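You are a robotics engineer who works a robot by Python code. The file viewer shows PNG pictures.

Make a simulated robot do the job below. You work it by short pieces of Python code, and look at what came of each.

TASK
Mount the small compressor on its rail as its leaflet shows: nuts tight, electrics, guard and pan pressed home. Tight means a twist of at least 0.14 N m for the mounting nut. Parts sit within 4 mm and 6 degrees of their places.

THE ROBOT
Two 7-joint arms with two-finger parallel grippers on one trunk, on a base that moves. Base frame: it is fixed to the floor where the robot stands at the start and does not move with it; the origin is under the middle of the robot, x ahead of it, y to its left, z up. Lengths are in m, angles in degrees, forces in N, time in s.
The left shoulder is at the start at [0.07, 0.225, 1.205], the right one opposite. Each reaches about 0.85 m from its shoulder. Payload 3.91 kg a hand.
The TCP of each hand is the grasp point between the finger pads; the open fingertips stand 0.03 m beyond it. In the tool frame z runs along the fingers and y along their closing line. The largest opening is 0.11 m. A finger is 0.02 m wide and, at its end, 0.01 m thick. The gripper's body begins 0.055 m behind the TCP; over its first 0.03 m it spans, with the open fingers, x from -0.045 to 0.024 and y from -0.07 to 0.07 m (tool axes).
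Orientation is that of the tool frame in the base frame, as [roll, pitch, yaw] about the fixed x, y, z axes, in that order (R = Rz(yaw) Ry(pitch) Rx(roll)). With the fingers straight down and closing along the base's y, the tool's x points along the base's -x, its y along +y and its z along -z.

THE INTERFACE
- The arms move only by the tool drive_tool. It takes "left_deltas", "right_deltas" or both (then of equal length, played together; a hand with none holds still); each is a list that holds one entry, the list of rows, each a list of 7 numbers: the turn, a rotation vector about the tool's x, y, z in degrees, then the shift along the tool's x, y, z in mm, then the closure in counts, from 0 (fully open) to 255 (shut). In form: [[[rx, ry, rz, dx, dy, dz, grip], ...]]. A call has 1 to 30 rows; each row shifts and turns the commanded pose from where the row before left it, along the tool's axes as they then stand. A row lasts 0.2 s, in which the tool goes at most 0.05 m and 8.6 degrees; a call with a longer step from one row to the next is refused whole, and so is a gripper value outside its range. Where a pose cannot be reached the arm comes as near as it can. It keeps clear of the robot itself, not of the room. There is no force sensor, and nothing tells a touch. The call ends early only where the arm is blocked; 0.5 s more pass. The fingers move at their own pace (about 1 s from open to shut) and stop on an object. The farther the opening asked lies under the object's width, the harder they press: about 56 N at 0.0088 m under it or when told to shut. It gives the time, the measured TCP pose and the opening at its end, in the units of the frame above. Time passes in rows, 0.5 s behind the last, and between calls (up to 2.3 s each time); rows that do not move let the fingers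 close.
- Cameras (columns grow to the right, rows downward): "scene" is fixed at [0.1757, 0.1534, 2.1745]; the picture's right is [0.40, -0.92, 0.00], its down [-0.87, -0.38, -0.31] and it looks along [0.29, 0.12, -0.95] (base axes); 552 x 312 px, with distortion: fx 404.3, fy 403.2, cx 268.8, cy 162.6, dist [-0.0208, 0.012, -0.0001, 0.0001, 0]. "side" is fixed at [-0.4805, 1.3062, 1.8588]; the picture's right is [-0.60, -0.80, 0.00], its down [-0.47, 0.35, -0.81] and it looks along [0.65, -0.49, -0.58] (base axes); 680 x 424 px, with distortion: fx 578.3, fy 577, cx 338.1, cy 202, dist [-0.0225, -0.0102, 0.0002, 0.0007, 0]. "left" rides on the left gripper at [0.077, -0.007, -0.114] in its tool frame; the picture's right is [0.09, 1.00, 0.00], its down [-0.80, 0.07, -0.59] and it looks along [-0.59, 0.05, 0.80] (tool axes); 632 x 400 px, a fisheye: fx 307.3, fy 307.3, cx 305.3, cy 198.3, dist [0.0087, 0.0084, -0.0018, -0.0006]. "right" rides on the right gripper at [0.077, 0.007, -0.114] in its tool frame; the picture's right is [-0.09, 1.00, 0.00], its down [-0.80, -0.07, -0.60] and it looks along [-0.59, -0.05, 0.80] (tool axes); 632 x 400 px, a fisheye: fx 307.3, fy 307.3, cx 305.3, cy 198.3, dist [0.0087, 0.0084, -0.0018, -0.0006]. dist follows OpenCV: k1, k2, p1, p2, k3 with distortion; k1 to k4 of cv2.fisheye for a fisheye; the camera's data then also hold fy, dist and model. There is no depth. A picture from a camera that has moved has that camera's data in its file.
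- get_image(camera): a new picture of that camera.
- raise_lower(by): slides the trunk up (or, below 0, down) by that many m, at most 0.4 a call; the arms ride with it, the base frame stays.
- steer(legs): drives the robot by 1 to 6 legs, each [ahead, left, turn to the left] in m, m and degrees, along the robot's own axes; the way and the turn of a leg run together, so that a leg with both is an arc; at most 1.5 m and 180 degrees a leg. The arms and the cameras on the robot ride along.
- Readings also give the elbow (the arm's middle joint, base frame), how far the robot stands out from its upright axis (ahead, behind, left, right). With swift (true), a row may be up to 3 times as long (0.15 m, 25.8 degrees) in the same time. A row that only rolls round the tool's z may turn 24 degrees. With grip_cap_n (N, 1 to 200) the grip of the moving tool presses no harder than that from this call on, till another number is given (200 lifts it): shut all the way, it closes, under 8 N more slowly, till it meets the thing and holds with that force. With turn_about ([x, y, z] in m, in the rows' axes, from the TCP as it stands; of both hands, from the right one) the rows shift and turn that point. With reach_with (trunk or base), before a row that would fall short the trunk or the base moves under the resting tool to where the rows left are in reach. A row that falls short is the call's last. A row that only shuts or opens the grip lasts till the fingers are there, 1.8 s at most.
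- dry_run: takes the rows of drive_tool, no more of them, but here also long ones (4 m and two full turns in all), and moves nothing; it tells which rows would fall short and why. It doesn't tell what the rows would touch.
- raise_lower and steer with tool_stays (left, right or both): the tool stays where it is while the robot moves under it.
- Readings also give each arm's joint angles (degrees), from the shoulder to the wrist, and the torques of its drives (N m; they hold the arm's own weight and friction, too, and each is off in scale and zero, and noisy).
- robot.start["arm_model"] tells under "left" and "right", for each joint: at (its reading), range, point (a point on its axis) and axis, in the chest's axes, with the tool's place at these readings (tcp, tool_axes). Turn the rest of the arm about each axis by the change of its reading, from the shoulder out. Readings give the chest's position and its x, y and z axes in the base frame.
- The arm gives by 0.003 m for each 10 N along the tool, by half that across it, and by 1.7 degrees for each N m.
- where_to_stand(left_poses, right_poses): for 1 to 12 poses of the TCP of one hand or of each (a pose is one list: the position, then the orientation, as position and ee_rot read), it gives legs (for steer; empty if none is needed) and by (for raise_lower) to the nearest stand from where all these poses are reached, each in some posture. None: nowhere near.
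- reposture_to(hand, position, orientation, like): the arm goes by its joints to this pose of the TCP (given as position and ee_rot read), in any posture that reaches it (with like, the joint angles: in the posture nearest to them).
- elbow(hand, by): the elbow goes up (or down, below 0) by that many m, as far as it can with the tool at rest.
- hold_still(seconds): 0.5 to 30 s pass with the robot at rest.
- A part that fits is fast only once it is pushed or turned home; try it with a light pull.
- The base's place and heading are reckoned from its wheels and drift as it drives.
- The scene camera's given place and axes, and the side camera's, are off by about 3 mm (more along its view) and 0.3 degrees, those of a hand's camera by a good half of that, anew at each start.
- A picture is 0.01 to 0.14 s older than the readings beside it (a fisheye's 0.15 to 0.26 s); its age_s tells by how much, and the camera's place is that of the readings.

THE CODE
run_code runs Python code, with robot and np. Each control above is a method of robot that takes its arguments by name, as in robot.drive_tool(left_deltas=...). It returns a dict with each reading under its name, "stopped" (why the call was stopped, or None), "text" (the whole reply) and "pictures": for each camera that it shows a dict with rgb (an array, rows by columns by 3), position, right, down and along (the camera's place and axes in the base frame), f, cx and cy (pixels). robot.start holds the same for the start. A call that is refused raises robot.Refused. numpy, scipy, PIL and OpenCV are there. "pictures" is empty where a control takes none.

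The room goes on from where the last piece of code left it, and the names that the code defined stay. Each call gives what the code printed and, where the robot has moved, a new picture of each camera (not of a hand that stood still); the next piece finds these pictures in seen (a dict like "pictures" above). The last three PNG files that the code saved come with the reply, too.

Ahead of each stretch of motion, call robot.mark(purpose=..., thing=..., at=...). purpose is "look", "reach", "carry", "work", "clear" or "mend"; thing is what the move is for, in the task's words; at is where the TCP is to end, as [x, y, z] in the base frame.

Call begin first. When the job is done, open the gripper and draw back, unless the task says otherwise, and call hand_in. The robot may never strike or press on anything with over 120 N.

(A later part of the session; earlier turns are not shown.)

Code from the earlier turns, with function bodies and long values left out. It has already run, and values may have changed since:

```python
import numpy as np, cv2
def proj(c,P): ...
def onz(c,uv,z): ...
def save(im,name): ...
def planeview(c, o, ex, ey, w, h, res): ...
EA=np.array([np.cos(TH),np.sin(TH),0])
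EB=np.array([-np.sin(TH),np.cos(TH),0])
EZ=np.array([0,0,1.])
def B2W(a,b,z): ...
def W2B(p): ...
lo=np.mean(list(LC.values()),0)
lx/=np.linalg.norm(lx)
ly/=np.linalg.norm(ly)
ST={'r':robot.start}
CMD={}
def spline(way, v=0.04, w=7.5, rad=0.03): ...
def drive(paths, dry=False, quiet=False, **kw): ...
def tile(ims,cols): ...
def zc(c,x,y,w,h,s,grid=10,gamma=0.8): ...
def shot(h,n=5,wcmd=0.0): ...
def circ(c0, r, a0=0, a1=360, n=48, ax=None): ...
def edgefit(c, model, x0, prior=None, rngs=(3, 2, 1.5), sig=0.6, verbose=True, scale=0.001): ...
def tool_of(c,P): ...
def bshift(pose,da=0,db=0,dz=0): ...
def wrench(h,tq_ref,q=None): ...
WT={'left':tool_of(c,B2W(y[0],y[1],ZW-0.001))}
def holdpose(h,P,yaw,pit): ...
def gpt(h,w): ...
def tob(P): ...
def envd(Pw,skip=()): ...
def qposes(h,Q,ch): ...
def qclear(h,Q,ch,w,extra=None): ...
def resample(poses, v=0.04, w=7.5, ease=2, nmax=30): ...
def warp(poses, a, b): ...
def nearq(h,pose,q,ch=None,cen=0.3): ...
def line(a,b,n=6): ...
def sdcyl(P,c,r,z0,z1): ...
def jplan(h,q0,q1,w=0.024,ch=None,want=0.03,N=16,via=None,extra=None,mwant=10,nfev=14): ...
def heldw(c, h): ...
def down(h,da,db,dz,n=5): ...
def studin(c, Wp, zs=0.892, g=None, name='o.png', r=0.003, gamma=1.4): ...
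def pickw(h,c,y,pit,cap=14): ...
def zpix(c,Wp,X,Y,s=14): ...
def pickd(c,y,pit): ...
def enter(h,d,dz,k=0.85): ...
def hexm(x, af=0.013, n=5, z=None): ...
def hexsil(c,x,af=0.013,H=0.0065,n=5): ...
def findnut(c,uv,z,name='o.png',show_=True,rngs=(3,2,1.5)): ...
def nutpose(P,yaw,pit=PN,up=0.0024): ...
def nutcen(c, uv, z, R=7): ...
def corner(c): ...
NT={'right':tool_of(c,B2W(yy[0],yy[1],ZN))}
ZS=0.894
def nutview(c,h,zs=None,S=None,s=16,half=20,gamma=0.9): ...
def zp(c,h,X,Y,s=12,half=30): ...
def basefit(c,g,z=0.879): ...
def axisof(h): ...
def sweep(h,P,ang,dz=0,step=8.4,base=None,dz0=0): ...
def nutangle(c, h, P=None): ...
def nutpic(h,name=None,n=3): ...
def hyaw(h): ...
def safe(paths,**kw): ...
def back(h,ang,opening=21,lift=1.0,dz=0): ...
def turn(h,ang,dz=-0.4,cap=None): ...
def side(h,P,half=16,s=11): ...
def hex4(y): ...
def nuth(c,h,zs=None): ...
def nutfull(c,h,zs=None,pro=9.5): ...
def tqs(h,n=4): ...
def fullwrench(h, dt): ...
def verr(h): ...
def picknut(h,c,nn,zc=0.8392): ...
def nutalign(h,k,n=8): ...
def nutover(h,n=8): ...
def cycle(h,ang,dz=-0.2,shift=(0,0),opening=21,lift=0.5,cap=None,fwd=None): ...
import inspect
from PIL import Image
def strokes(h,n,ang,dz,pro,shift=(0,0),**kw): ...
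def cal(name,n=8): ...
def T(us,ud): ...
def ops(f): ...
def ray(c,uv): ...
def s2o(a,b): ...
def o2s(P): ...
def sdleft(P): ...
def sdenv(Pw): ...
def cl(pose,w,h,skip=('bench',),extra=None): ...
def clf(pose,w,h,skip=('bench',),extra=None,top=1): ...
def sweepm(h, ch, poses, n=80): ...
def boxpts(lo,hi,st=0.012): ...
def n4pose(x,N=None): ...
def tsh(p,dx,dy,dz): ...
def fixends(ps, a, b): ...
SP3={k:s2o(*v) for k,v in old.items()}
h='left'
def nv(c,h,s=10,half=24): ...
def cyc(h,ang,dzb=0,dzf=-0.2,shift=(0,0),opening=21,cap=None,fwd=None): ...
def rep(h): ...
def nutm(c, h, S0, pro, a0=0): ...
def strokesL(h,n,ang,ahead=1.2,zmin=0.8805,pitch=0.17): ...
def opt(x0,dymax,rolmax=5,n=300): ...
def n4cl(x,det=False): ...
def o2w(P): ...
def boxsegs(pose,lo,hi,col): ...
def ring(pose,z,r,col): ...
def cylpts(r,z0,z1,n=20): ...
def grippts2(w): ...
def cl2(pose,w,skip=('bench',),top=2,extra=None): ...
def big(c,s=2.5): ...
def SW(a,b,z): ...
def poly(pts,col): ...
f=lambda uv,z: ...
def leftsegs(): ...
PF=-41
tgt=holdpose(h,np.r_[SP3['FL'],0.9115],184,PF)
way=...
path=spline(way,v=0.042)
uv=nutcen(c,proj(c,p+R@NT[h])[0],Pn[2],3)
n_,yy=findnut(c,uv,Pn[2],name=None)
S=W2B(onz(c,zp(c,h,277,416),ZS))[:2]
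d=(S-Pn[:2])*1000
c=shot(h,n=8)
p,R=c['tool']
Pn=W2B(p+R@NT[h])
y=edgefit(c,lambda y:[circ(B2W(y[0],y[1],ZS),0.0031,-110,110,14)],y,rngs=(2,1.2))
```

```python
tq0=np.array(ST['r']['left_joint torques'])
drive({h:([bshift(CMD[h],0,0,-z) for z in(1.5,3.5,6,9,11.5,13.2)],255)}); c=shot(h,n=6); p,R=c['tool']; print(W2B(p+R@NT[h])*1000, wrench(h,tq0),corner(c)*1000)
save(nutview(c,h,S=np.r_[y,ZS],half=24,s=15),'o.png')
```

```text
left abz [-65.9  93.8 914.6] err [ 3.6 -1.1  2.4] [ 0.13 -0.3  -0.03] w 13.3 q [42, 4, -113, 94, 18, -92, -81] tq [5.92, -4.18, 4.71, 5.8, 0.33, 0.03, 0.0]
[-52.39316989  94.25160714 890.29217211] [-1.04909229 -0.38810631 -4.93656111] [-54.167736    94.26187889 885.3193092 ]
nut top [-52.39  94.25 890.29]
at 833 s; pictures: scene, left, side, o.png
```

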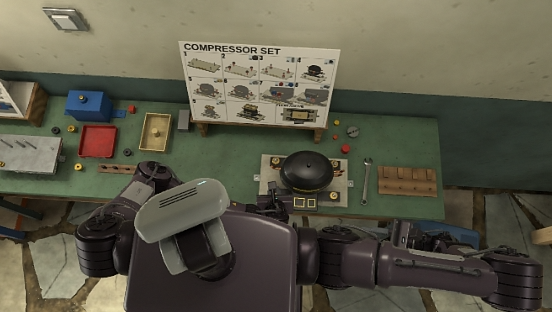

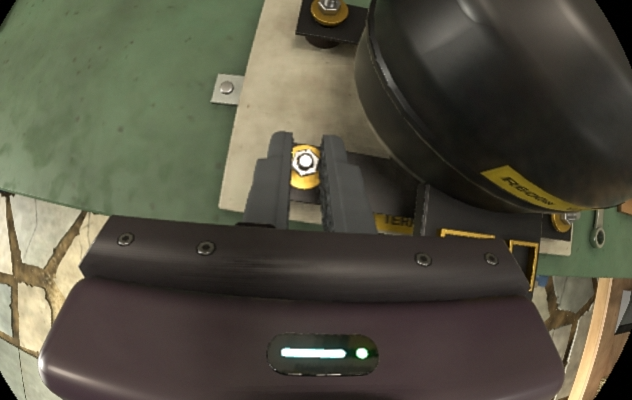

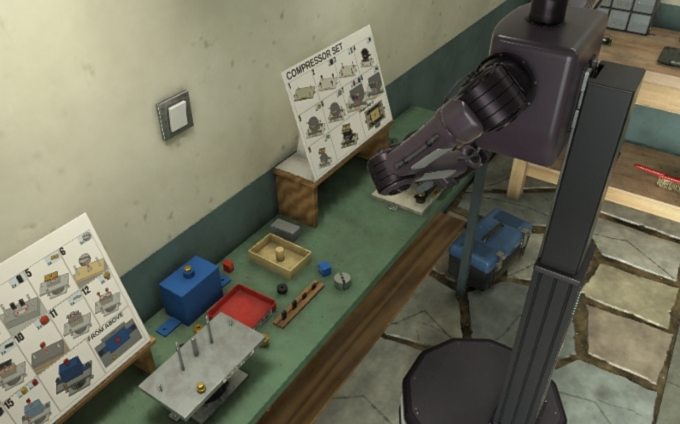

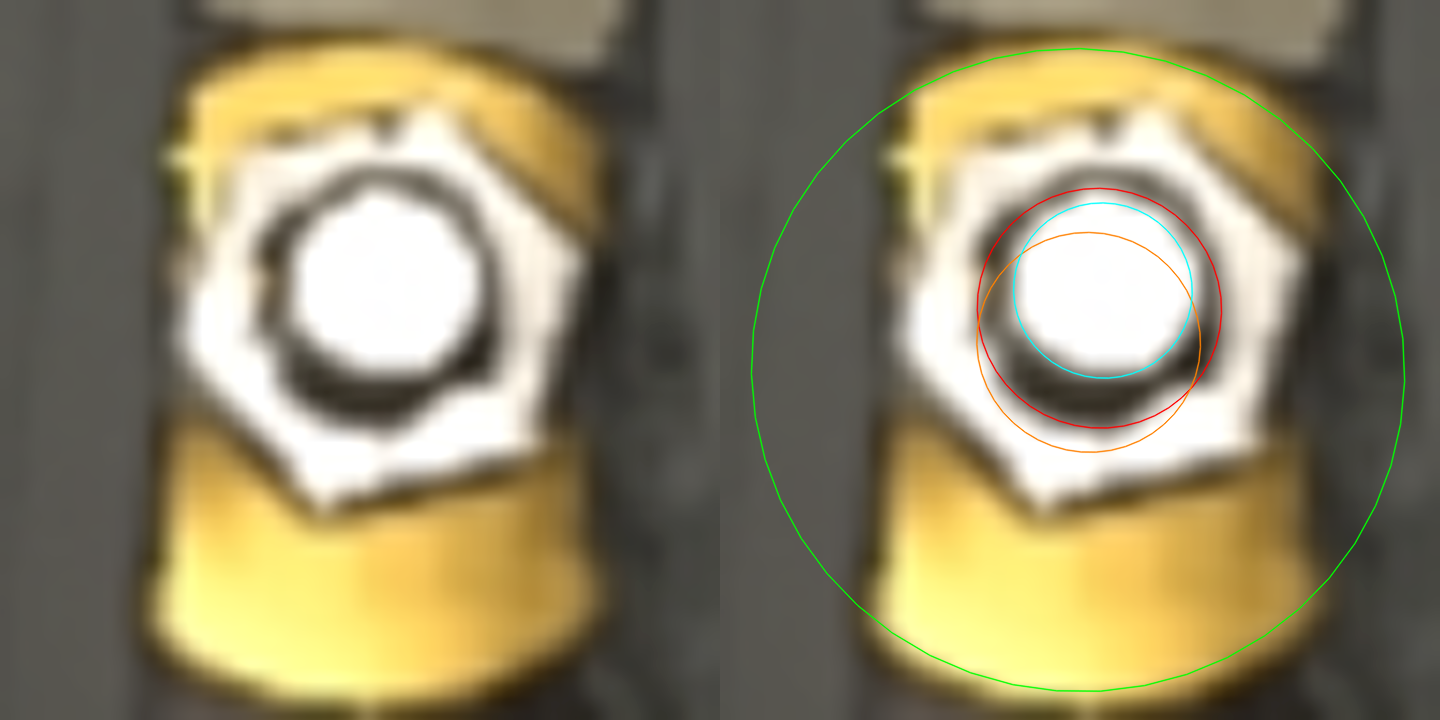

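```python
robot.mark(purpose='work',thing='mounting nut',at=(CMD[h][0]-EZ*0.005).round(4).tolist())
P=axisof(h); ps=sweep(h,P,-100,dz=-0.4,dz0=-1.0)
safe({h:(ps,255)}); c=shot(h); p,R=c['tool']; print(W2B(p+R@NT[h])*1000,hyaw(h),corner(c)*1000)
r=nutfull(c,h,pro=3.5); Image.fromarray(np.clip(r['im'],0,255).astype(np.uint8)).save('a.png')
```

```text
dry: every row is in reach
left abz [-50.2 108.4 913.5] err [ 3.9 -1.1  2.7] [-0.18 -0.2  -0.48] w 12.4 q [73, 20, -125, 98, -13, -4, -118] tq [11.69, -0.36, 6.23, 4.06, 0.75, 0.39, -0.12]
[-51.97186724  94.34842776 889.61009804] 84.00000000000003 [-51.70071591  96.09074559 884.63321535]
   stud [-51.9  93.5] out 3.4 hex off -0.2 (ring 0) flat az 54.0 nut top - corner [-0.2 -2.6  5.9]
at 836 s; pictures: scene, left, side, a.png
```

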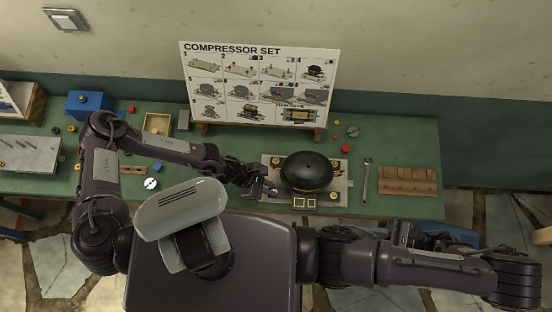

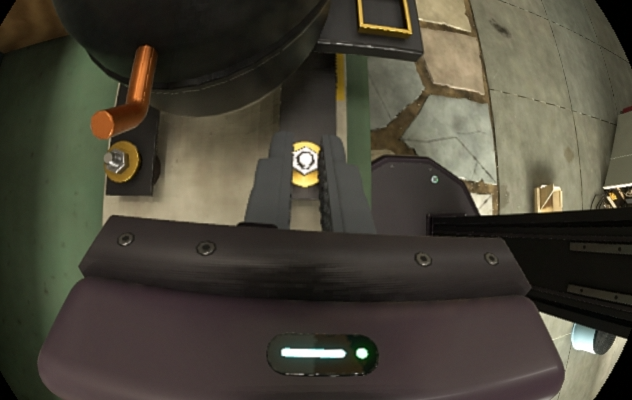

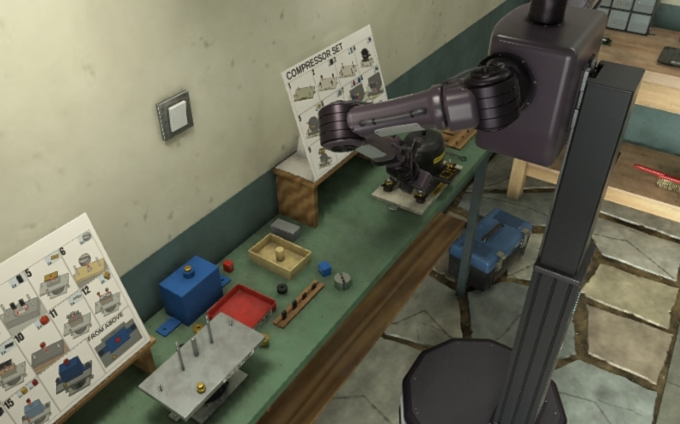

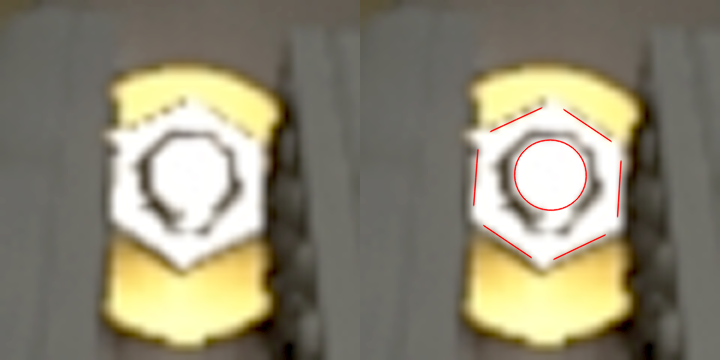

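```python
NT[h]=np.array([-0.0059,0.0,0.0257]); ST.update(n=1,S=r['S'],k=corner(c),out=3.5)
def strokesF(h,n,ang,push=0.3,zmin=0.8815,first=None):
    ims=[]
    for i in range(n):
        fw=CMD[h][1][:,2]; fw=np.array([fw@EA,fw@EB]); fw/=np.linalg.norm(fw)
        e=(ST['S']-fw*0.0003-ST['k'][:2])*1000; sh=np.clip(0.45*e,-1,1); zt=max(zmin,ZS-ST['out']/1000-0.0070); dz=float(np.clip(0.4*(zt-ST['k'][2])*1000,-0.7,0.6))
        if first is not None and i==0: sh=first[:2]; dz=first[2]
        cyc(h,ang,dz+push,-push,tuple(sh),cap=200); c=shot(h); ST['n']+=1; ST['out']=min(7.8,ST['out']+0.36)
        r=nutfull(c,h,pro=ST['out']); ST['S']=r['S']; ST['k']=corner(c); ims.append(np.clip(r['im'][:,:360],0,255).astype(np.uint8))
        print('   #%d corner'%ST['n'],(ST['k']*1000).round(1),'verr %.2f'%verr(h))
        if c['w']>0.0122 or c['w']<0.011 or verr(h)>0.5: print('cams?'); break
    save(tile(ims,5),'a.png')
strokesF(h,2,110,push=1.2,first=(-0.2,-2.0,0.0))
```

```text
dry: every row is in reach
left abz [-50.9 106.7 913.5] err [ 3.4 -0.9  2.7] [ 0.15  0.   -0.63] w 12.0 q [73, 20, -125, 98, -13, -4, -118] tq [11.06, -0.23, 6.6, 3.35, 0.61, 0.27, 0.05]
   stud [-52.6  94.4] out 3.7 hex off -0.1 (ring 1) flat az 54.5 nut top - corner [-0.  -0.6  5.9]
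   #2 corner [-52.6  95.1 884.4] verr 0.58
cams?
at 844 s; pictures: scene, side, a.png
```

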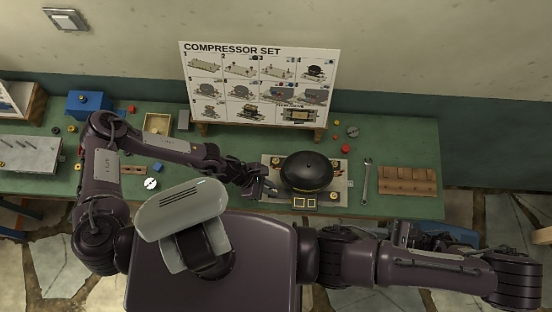

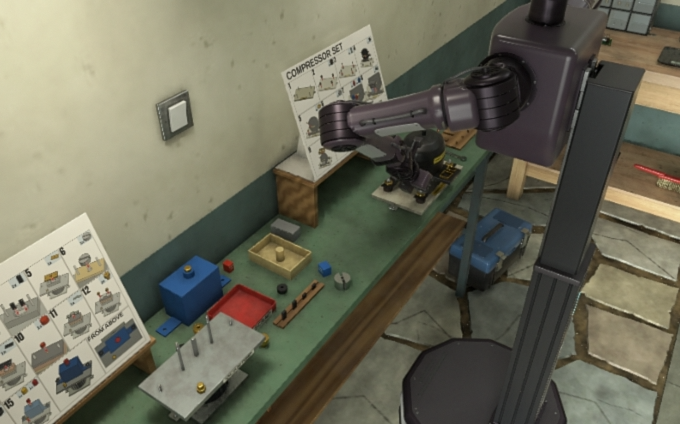

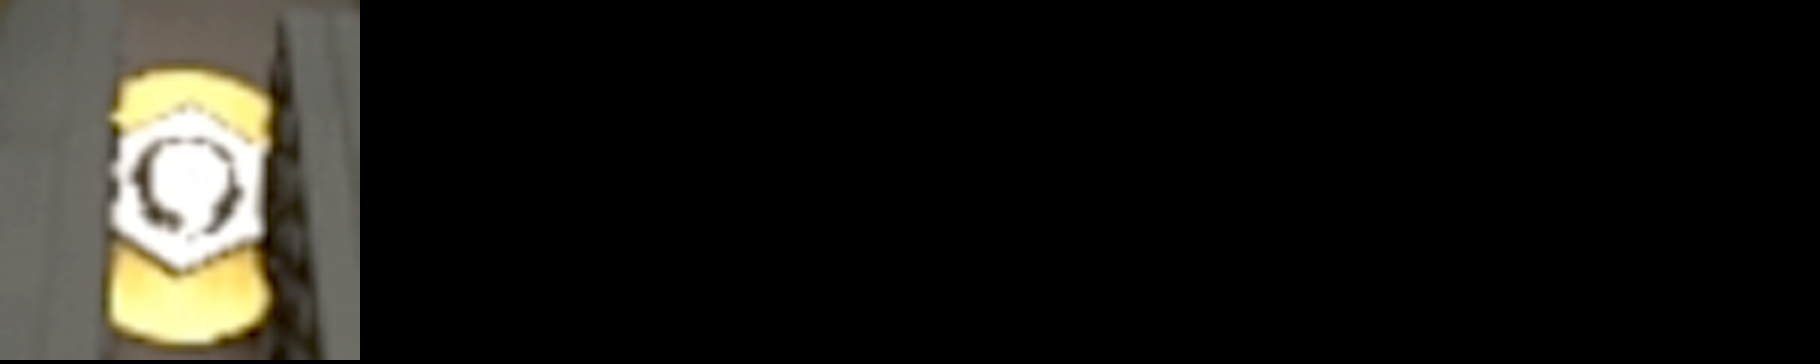

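```python
exec(inspect.getsource(strokesF).replace("verr(h)>0.5","verr(h)>1.2 or r['hex']>4"))
strokesF(h,1,110,push=1.0); strokesF(h,4,110,push=0.4)
```

```text
dry: every row is in reach
left abz [-51.8 106.2 912.6] err [ 2.5 -1.1  2.3] [ 0.02 -0.3  -0.49] w 12.0 q [73, 20, -125, 98, -13, -4, -118] tq [12.15, -1.3, 7.17, 3.38, 1.26, 0.32, 0.0]
   stud [-53.2  94. ] out 4.0 hex off 0.1 (ring 1) flat az 54.5 nut top - corner [-0.1 -1.1  6.9]
   #3 corner [-53.2  95.  883.1] verr 0.38
dry: every row is in reach
left abz [-51.1 105.5 910.8] err [ 3.2 -1.6  0.6] [-0.07 -0.2  -0.03] w 12.0 q [73, 20, -125, 98, -13, -4, -119] tq [11.9, -0.39, 6.71, 3.46, 0.92, 0.26, -0.06]
   stud [-52.4  93.5] out 4.7 hex off 0.1 (ring 1) flat az 54.0 nut top - corner [-0.  -0.5  7. ]
   #4 corner [-52.4  94.  882.3] verr -0.03
dry: every row is in reach
left abz [-52.  105.8 910.9] err [ 2.3 -1.1  0.7] [-0.11 -0.5  -0.34] w 12.0 q [72, 20, -124, 98, -14, -4, -119] tq [13.0, -1.2, 9.12, 3.88, 1.98, 0.17, -0.03]
   stud [-53.2  94. ] out 4.9 hex off 0.1 (ring 0) flat az 54.2 nut top - corner [-0.  -0.6  7. ]
   #5 corner [-53.2  94.7 882. ] verr 0.18
dry: every row is in reach
left abz [-50.3 106.5 910. ] err [ 4.  -0.2 -0.3] [-0.05 -0.2  -0.41] w 12.0 q [72, 20, -124, 98, -14, -4, -120] tq [12.98, -1.1, 8.24, 3.69, 1.74, 0.31, -0.05]
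   stud [-52.1  94. ] out 5.2 hex off -0.1 (ring 1) flat az 54.2 nut top - corner [-0.  -1.1  7.1]
   #6 corner [-52.1  95.2 881.7] verr 0.28
dry: every row is in reach
left abz [-51.2 107.4 911. ] err [3.1 1.  0.7] [-0.31 -0.1  -0.33] w 12.0 q [71, 21, -123, 98, -15, -4, -120] tq [12.08, -1.45, 7.6, 3.52, 1.25, 0.34, 0.05]
   stud [-52.6  94.7] out 5.5 hex off -0.4 (ring 1) flat az 53.6 nut top - corner [ 0.  -0.6  6.2]
   #7 corner [-52.6  95.2 882.3] verr 0.05
at 881 s; pictures: scene, side, a.png
```

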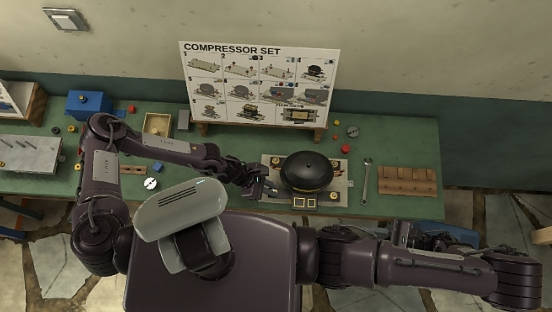

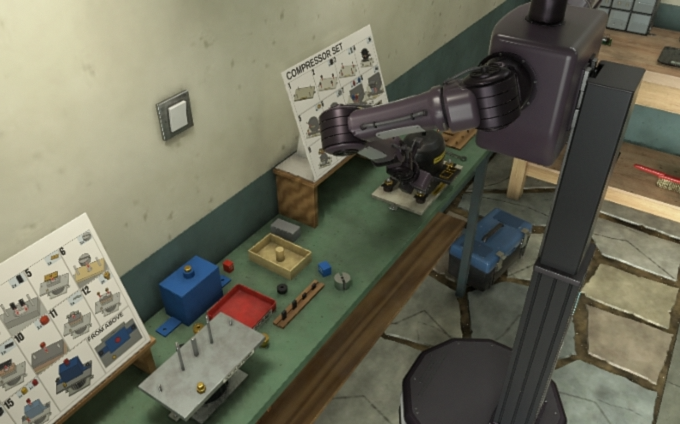

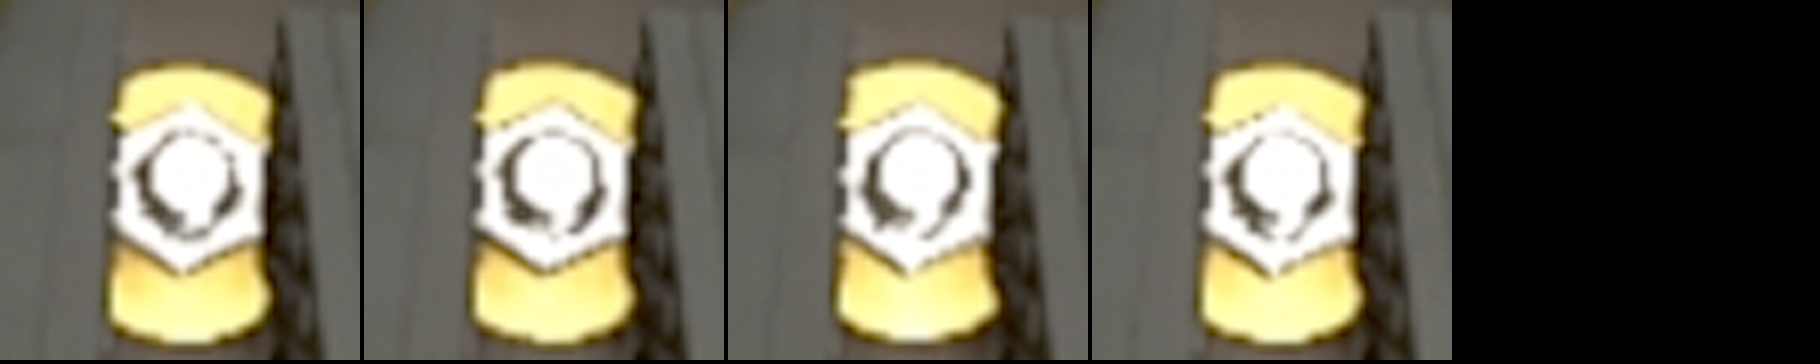

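```python
strokesF(h,5,110,push=0.4,zmin=0.8815)
```

```text
dry: every row is in reach
left abz [-51.4 107.  910.8] err [2.9 0.7 0.8] [-0.05  0.   -0.41] w 12.0 q [71, 21, -123, 98, -14, -4, -120] tq [11.51, -0.21, 6.1, 3.03, 0.72, 0.02, -0.04]
   stud [-52.   94.6] out 5.6 hex off 0.3 (ring 1) flat az 54.7 nut top - corner [0.1 0.2 6.9]
   #8 corner [-52.1  94.4 881.4] verr 0.28
dry: every row is in reach
left abz [-50.2 105.5 909.7] err [ 4.  -1.  -0.3] [-0.25 -0.2  -0.41] w 12.0 q [70, 21, -122, 97, -15, -4, -121] tq [12.7, -1.52, 9.15, 3.32, 1.79, 0.29, 0.06]
   stud [-52.3  93.2] out 5.8 hex off 0.7 (ring 1) flat az 54.9 nut top - corner [ 0.  -0.5  7.6]
   #9 corner [-52.3  93.7 880.6] verr 0.15
dry: every row is in reach
left abz [-50.3 105.3 910.2] err [ 3.9 -1.1 -0.1] [-0.24 -0.2  -0.18] w 12.0 q [70, 21, -122, 98, -16, -4, -121] tq [13.32, -1.37, 8.58, 3.67, 1.77, 0.24, -0.14]
   stud [-52.7  94.2] out 6.5 hex off 0.3 (ring 1) flat az 54.4 nut top - corner [-0.  -0.5  6.7]
   #10 corner [-52.7  94.6 880.9] verr -0.02
dry: every row is in reach
left abz [-50.1 106.7 911.5] err [4.1 0.4 0.9] [-0.15 -0.3  -0.41] w 12.0 q [70, 21, -121, 98, -16, -4, -121] tq [13.45, -0.66, 7.82, 2.16, 1.39, -0.28, -0.17]
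   stud [-52.6  95. ] out 7.0 hex off -0.2 (ring -0) flat az 54.0 nut top - corner [-0.  -0.2  4.3]
   #11 corner [-52.5  95.2 882.8] verr 0.21
dry: every row is in reach
left abz [-51.  106.  909.7] err [ 3.2 -0.4 -0.4] [ 0.02 -0.3  -0.49] w 12.0 q [69, 22, -120, 97, -17, -5, -122] tq [13.08, -1.32, 9.69, 3.43, 1.99, 0.12, -0.01]
   stud [-52.7  94.9] out 7.3 hex off 0.3 (ring 0) flat az 54.7 nut top - corner [ 0.  -0.1  6. ]
   #12 corner [-52.7  95.  880.7] verr 0.38
at 920 s; pictures: scene, side, a.png
```

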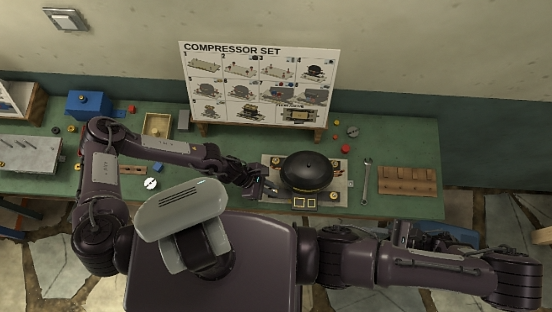

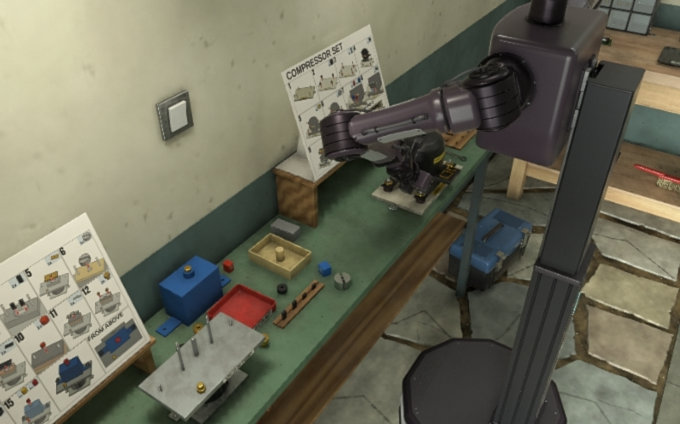

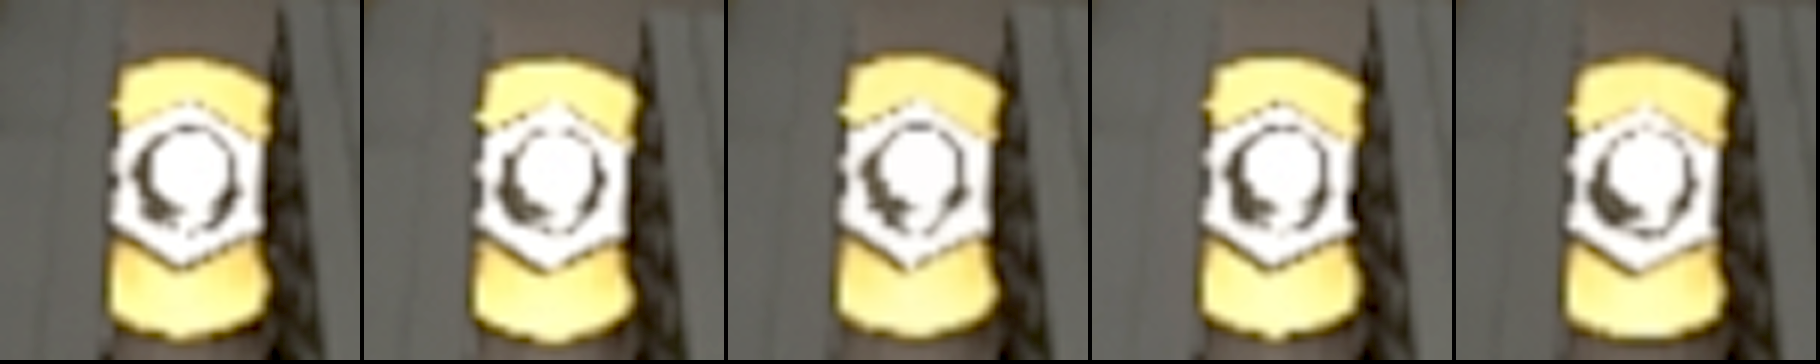

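```python
cyc(h,110,0.7,-0.3,(0,0),fwd=55); ims=[]
for k in range(4):
    c=shot(h); r=nutfull(c,h,pro=7.6); ims.append(np.clip(r['im'][:,:360],0,255).astype(np.uint8)); print('  yaw %.0f verr %.2f'%(hyaw(h),verr(h)),(corner(c)*1000).round(1))
    if c['w']>0.0122 or c['w']<0.011 or (4<r['hex']<25) or k==3: break
    turn(h,18,dz=-0.05)
save(tile(ims,4),'a.png')
```

```text
dry: every row is in reach
left abz [-61.7 101.3 911. ] err [ 3.1 -0.8  0.5] [ 0.78 -0.5  -0.56] w 12.1 q [50, 20, -116, 106, 7, -58, -104] tq [9.47, -2.9, 7.44, 7.62, 1.19, 0.85, -0.34]
   stud [-52.8  94.6] out 8.4 hex off 4.7 (ring 2) flat az 54.6 nut top - corner [-0.2  0.1  4.7]
  yaw 139 verr 0.94 [-52.6  94.5 880.9]
at 927 s; pictures: scene, left, side, a.png
```

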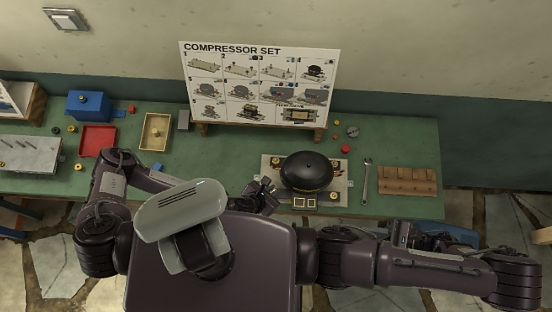

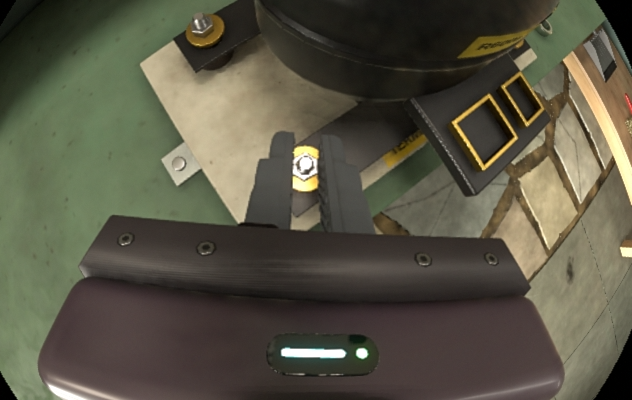

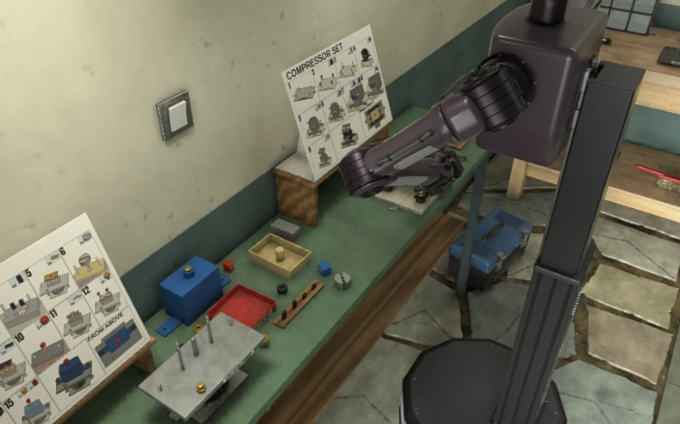

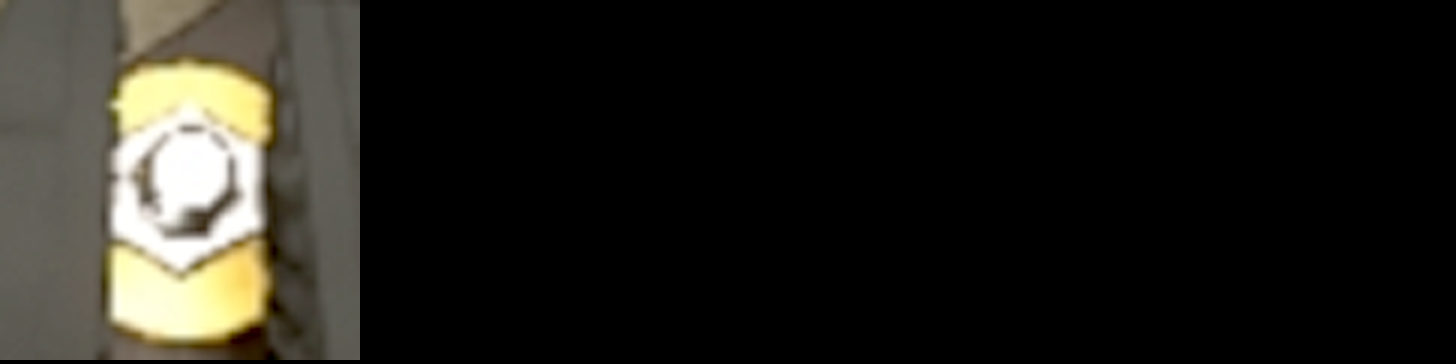

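```python
turn(h,8,dz=-0.05); c=shot(h,n=8); r=nutfull(c,h,pro=8); print(verr(h),corner(c)*1000); Image.fromarray(np.clip(r['im'],0,255).astype(np.uint8)).save('a.png'); cS1=c
```

```text
dry: every row is in reach
left abz [-58.9 101.2 909.4] err [ 4.7 -2.2 -1. ] [ 0.85 -0.2  -0.86] w 12.1 q [53, 22, -116, 106, 3, -50, -106] tq [10.69, -2.5, 7.74, 7.11, 1.1, 0.69, -0.41]
   stud [-52.7  94.1] out 6.9 hex off 4.7 (ring 4) flat az 46.9 nut top - corner [-0.6  0.7  6.4]
1.2054727917153734 [-52.10813511  93.43463101 880.69368835]
at 928 s; pictures: scene, left, side, a.png
```

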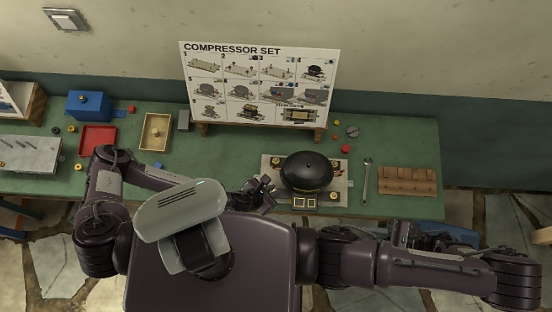

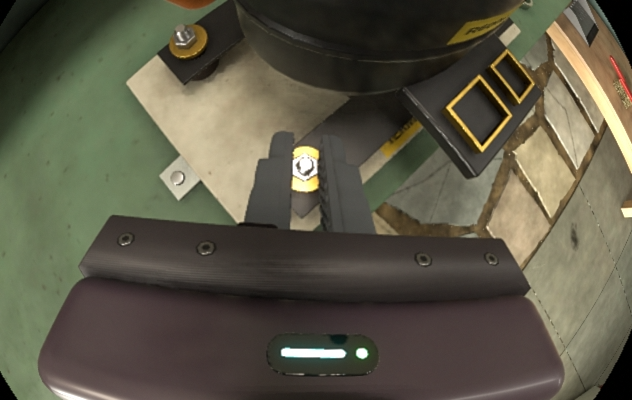

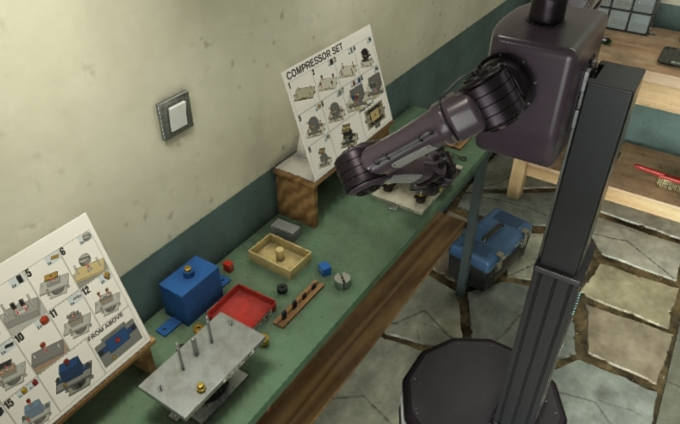

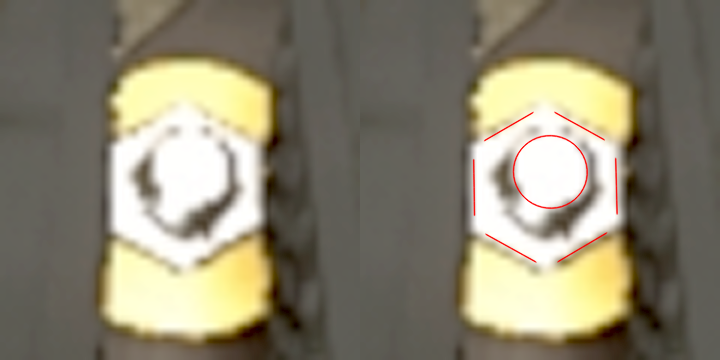

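```python
import os,glob
print([(f,os.path.getsize(f)//1000) for f in sorted(glob.glob('*.png'),key=os.path.getmtime)])
cams={k:v for k,v in globals().items() if isinstance(v,dict) and 'rgb' in v and 'position' in v}
ctr=lo+0 if False else None
print(lo,lx,ly)
for k,v in cams.items():
    P=W2B(np.array(v['position'])); uv=proj(v,lo)[0]; print(k,(P*1000).round(),uv.round(),v['model'], round(float((lo-v['position'])@v['along']/np.linalg.norm(lo-v['position'])),2))
```

```text
[('hands.png', 609), ('scene.png', 680), ('side.png', 1042), ('o3.png', 891), ('o2.png', 207), ('c.png', 439), ('b.png', 798), ('o.png', 348), ('a.png', 104)]
[0.68828676 0.40945886 1.14566708] [ 0.34087012 -0.94011032  0.00039768] [-0.29083233 -0.10817101 -0.95063957]
Rr [-268. -127. 1307.] [605. 288.] fisheye 0.54
L [-240.  287. 1327.] [294. 366.] fisheye 0.86
Sd [-615. 1401. 1859.] [344. 101.] radial 0.99
sc [-390.   94. 2179.] [259.  88.] radial 0.98
cR [-219. -261. 1214.] [493. -70.] fisheye 0.5
c [ -66.  120. 1041.] [-128. -150.] fisheye -0.39
sd [-615. 1399. 1858.] [343.  99.] radial 0.98
c1 [-123.   56. 1024.] [230. 602.] fisheye 0.26
cl_prev [-128.  319. 1178.] [130. 305.] fisheye 0.79
S2 [-615. 1401. 1859.] [344. 101.] radial 0.99
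cpin [  68.  330. 1128.] [824.  -6.] fisheye -0.36
L4 [ -15.  566. 1074.] [-99. 376.] fisheye 0.17
L3 [-136.  387. 1519.] [166. 215.] fisheye 0.9
L5 [  -5.  589. 1074.] [-129.  350.] fisheye 0.11
pc [-106.  -99. 1046.] [-140.  -71.] fisheye -0.1
Sn [-390.   94. 2179.] [259.  88.] radial 0.98
cl0 [-116.  497.  994.] [481. 327.] fisheye 0.76
cr0 [-121.  158.  997.] [ -8. 100.] fisheye 0.5
d2 [-108. -176. 1046.] [128. 331.] fisheye 0.75
cs [-390.   94. 2179.] [259.  88.] radial 0.98
cA [  62.  109. 1034.] [-14. 340.] fisheye -0.69
cd [-615. 1399. 1858.] [343.  99.] radial 0.98
cL0 [ -98.  132. 1117.] [ 199. -322.] fisheye -0.14
cR0 [-214. -637. 1215.] [ 387. -105.] fisheye 0.54
cL [-101.  509. 1118.] [ 664. -158.] fisheye -0.04
cB [  64.  166. 1024.] [16. 33.] fisheye -0.7
cW0 [  33.  452. 1157.] [  35. -285.] fisheye -0.28
cH [ 146.  871. 1127.] [741. 439.] fisheye -0.02
cM [ 181.  890. 1051.] [745. 487.] fisheye -0.12
cS1 [ -66.  120. 1041.] [-128. -150.] fisheye -0.39
at 928 s; pictures: none, as the robot has not moved
```

```python
ims=[]
for k in('L3','cr0','cs','cR'):
    im=planeview(cams[k],lo,lx,ly,0.44,0.32,0.00048); ims.append(np.clip(im,0,255).astype(np.uint8))
save(tile(ims,2),'a.png')
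```

```text
at 928 s; pictures: a.png
```

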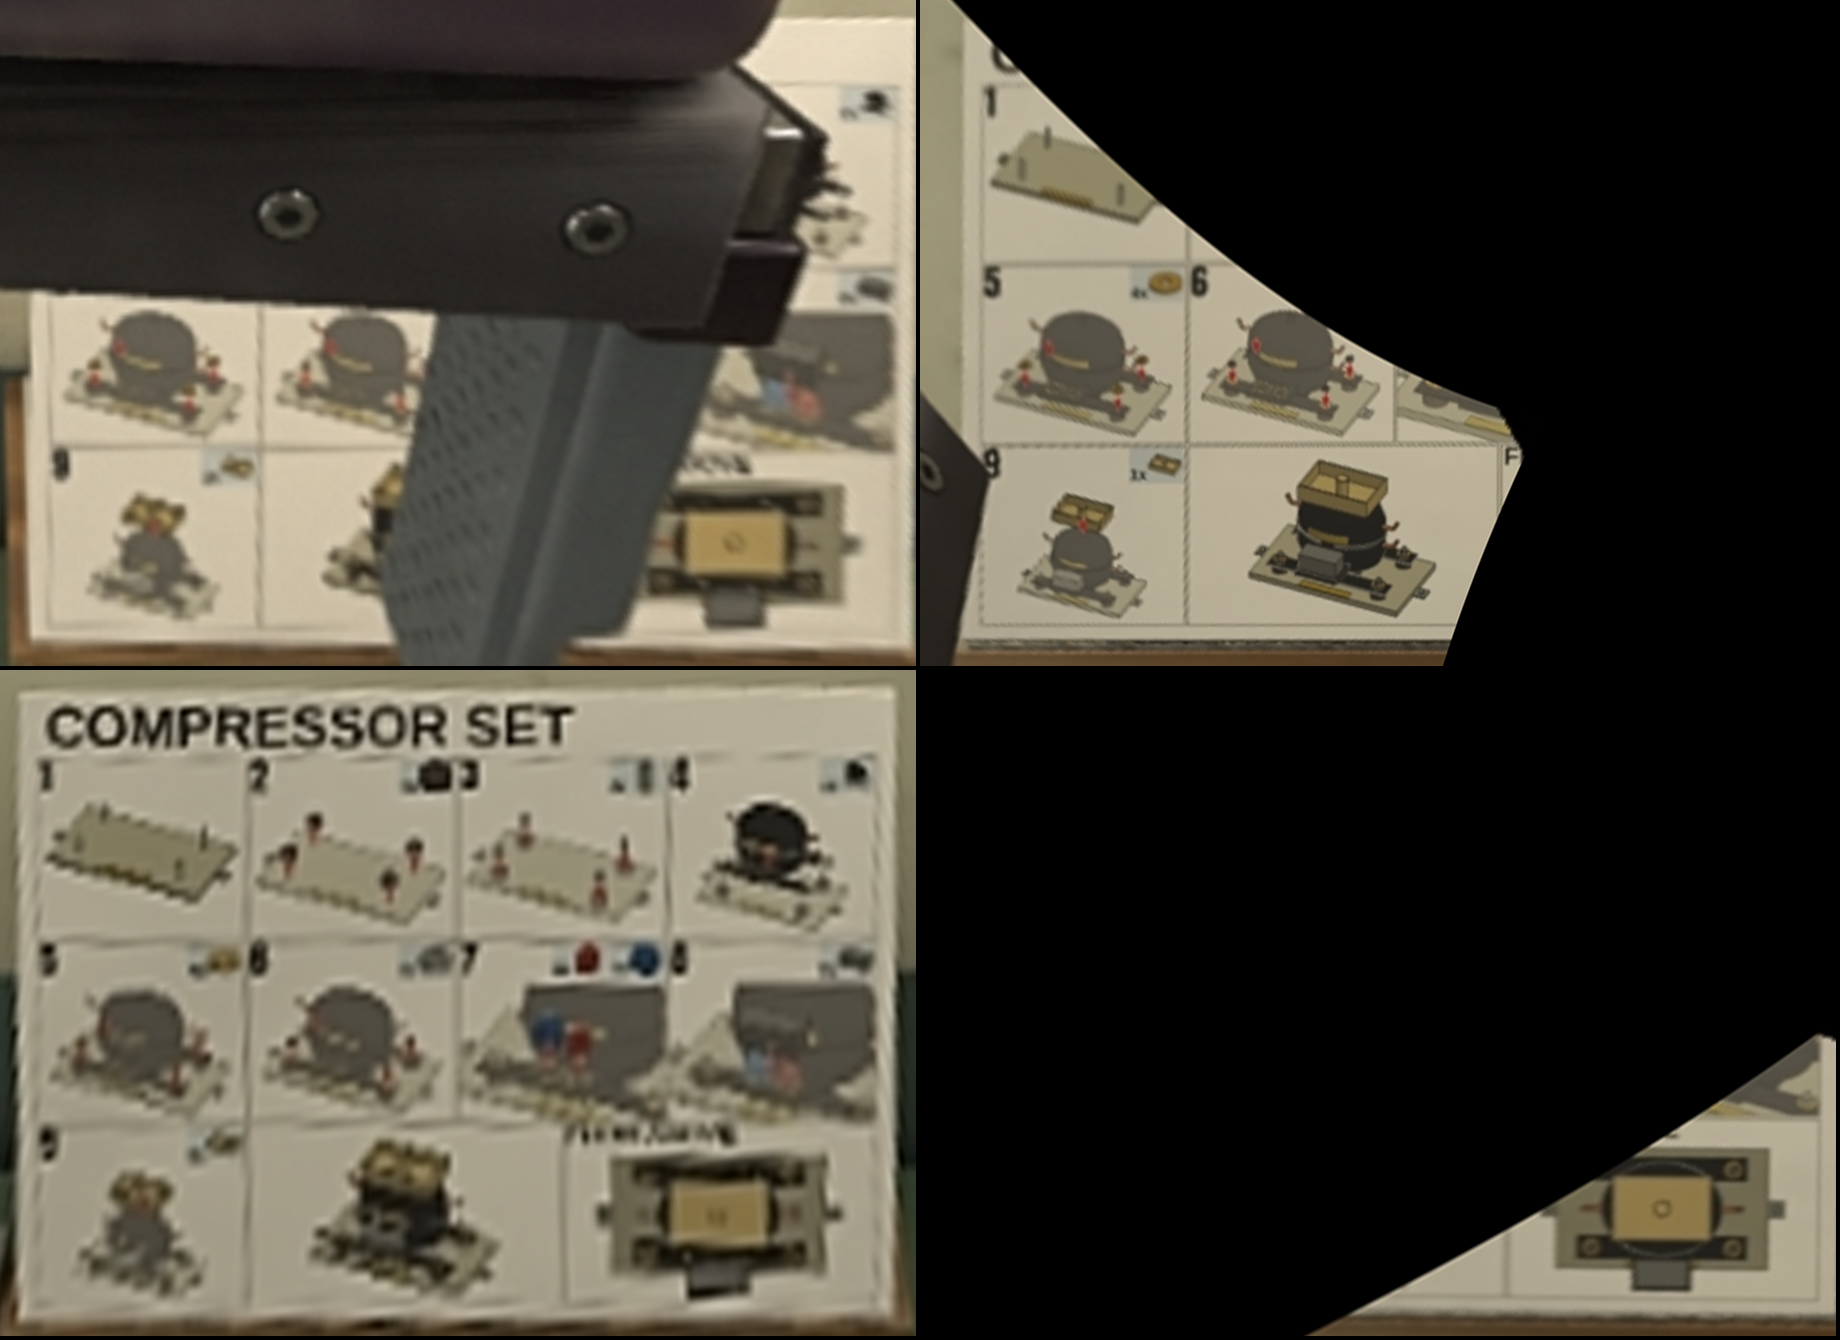

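```python
cR2=shot('right',n=10)
save(zc(cS1,395,25,160,160,10,grid=10),'a.png'); save(zc(cR2,335,60,80,80,16,grid=5),'b.png')
```

```text
at 928 s; pictures: a.png, b.png
```

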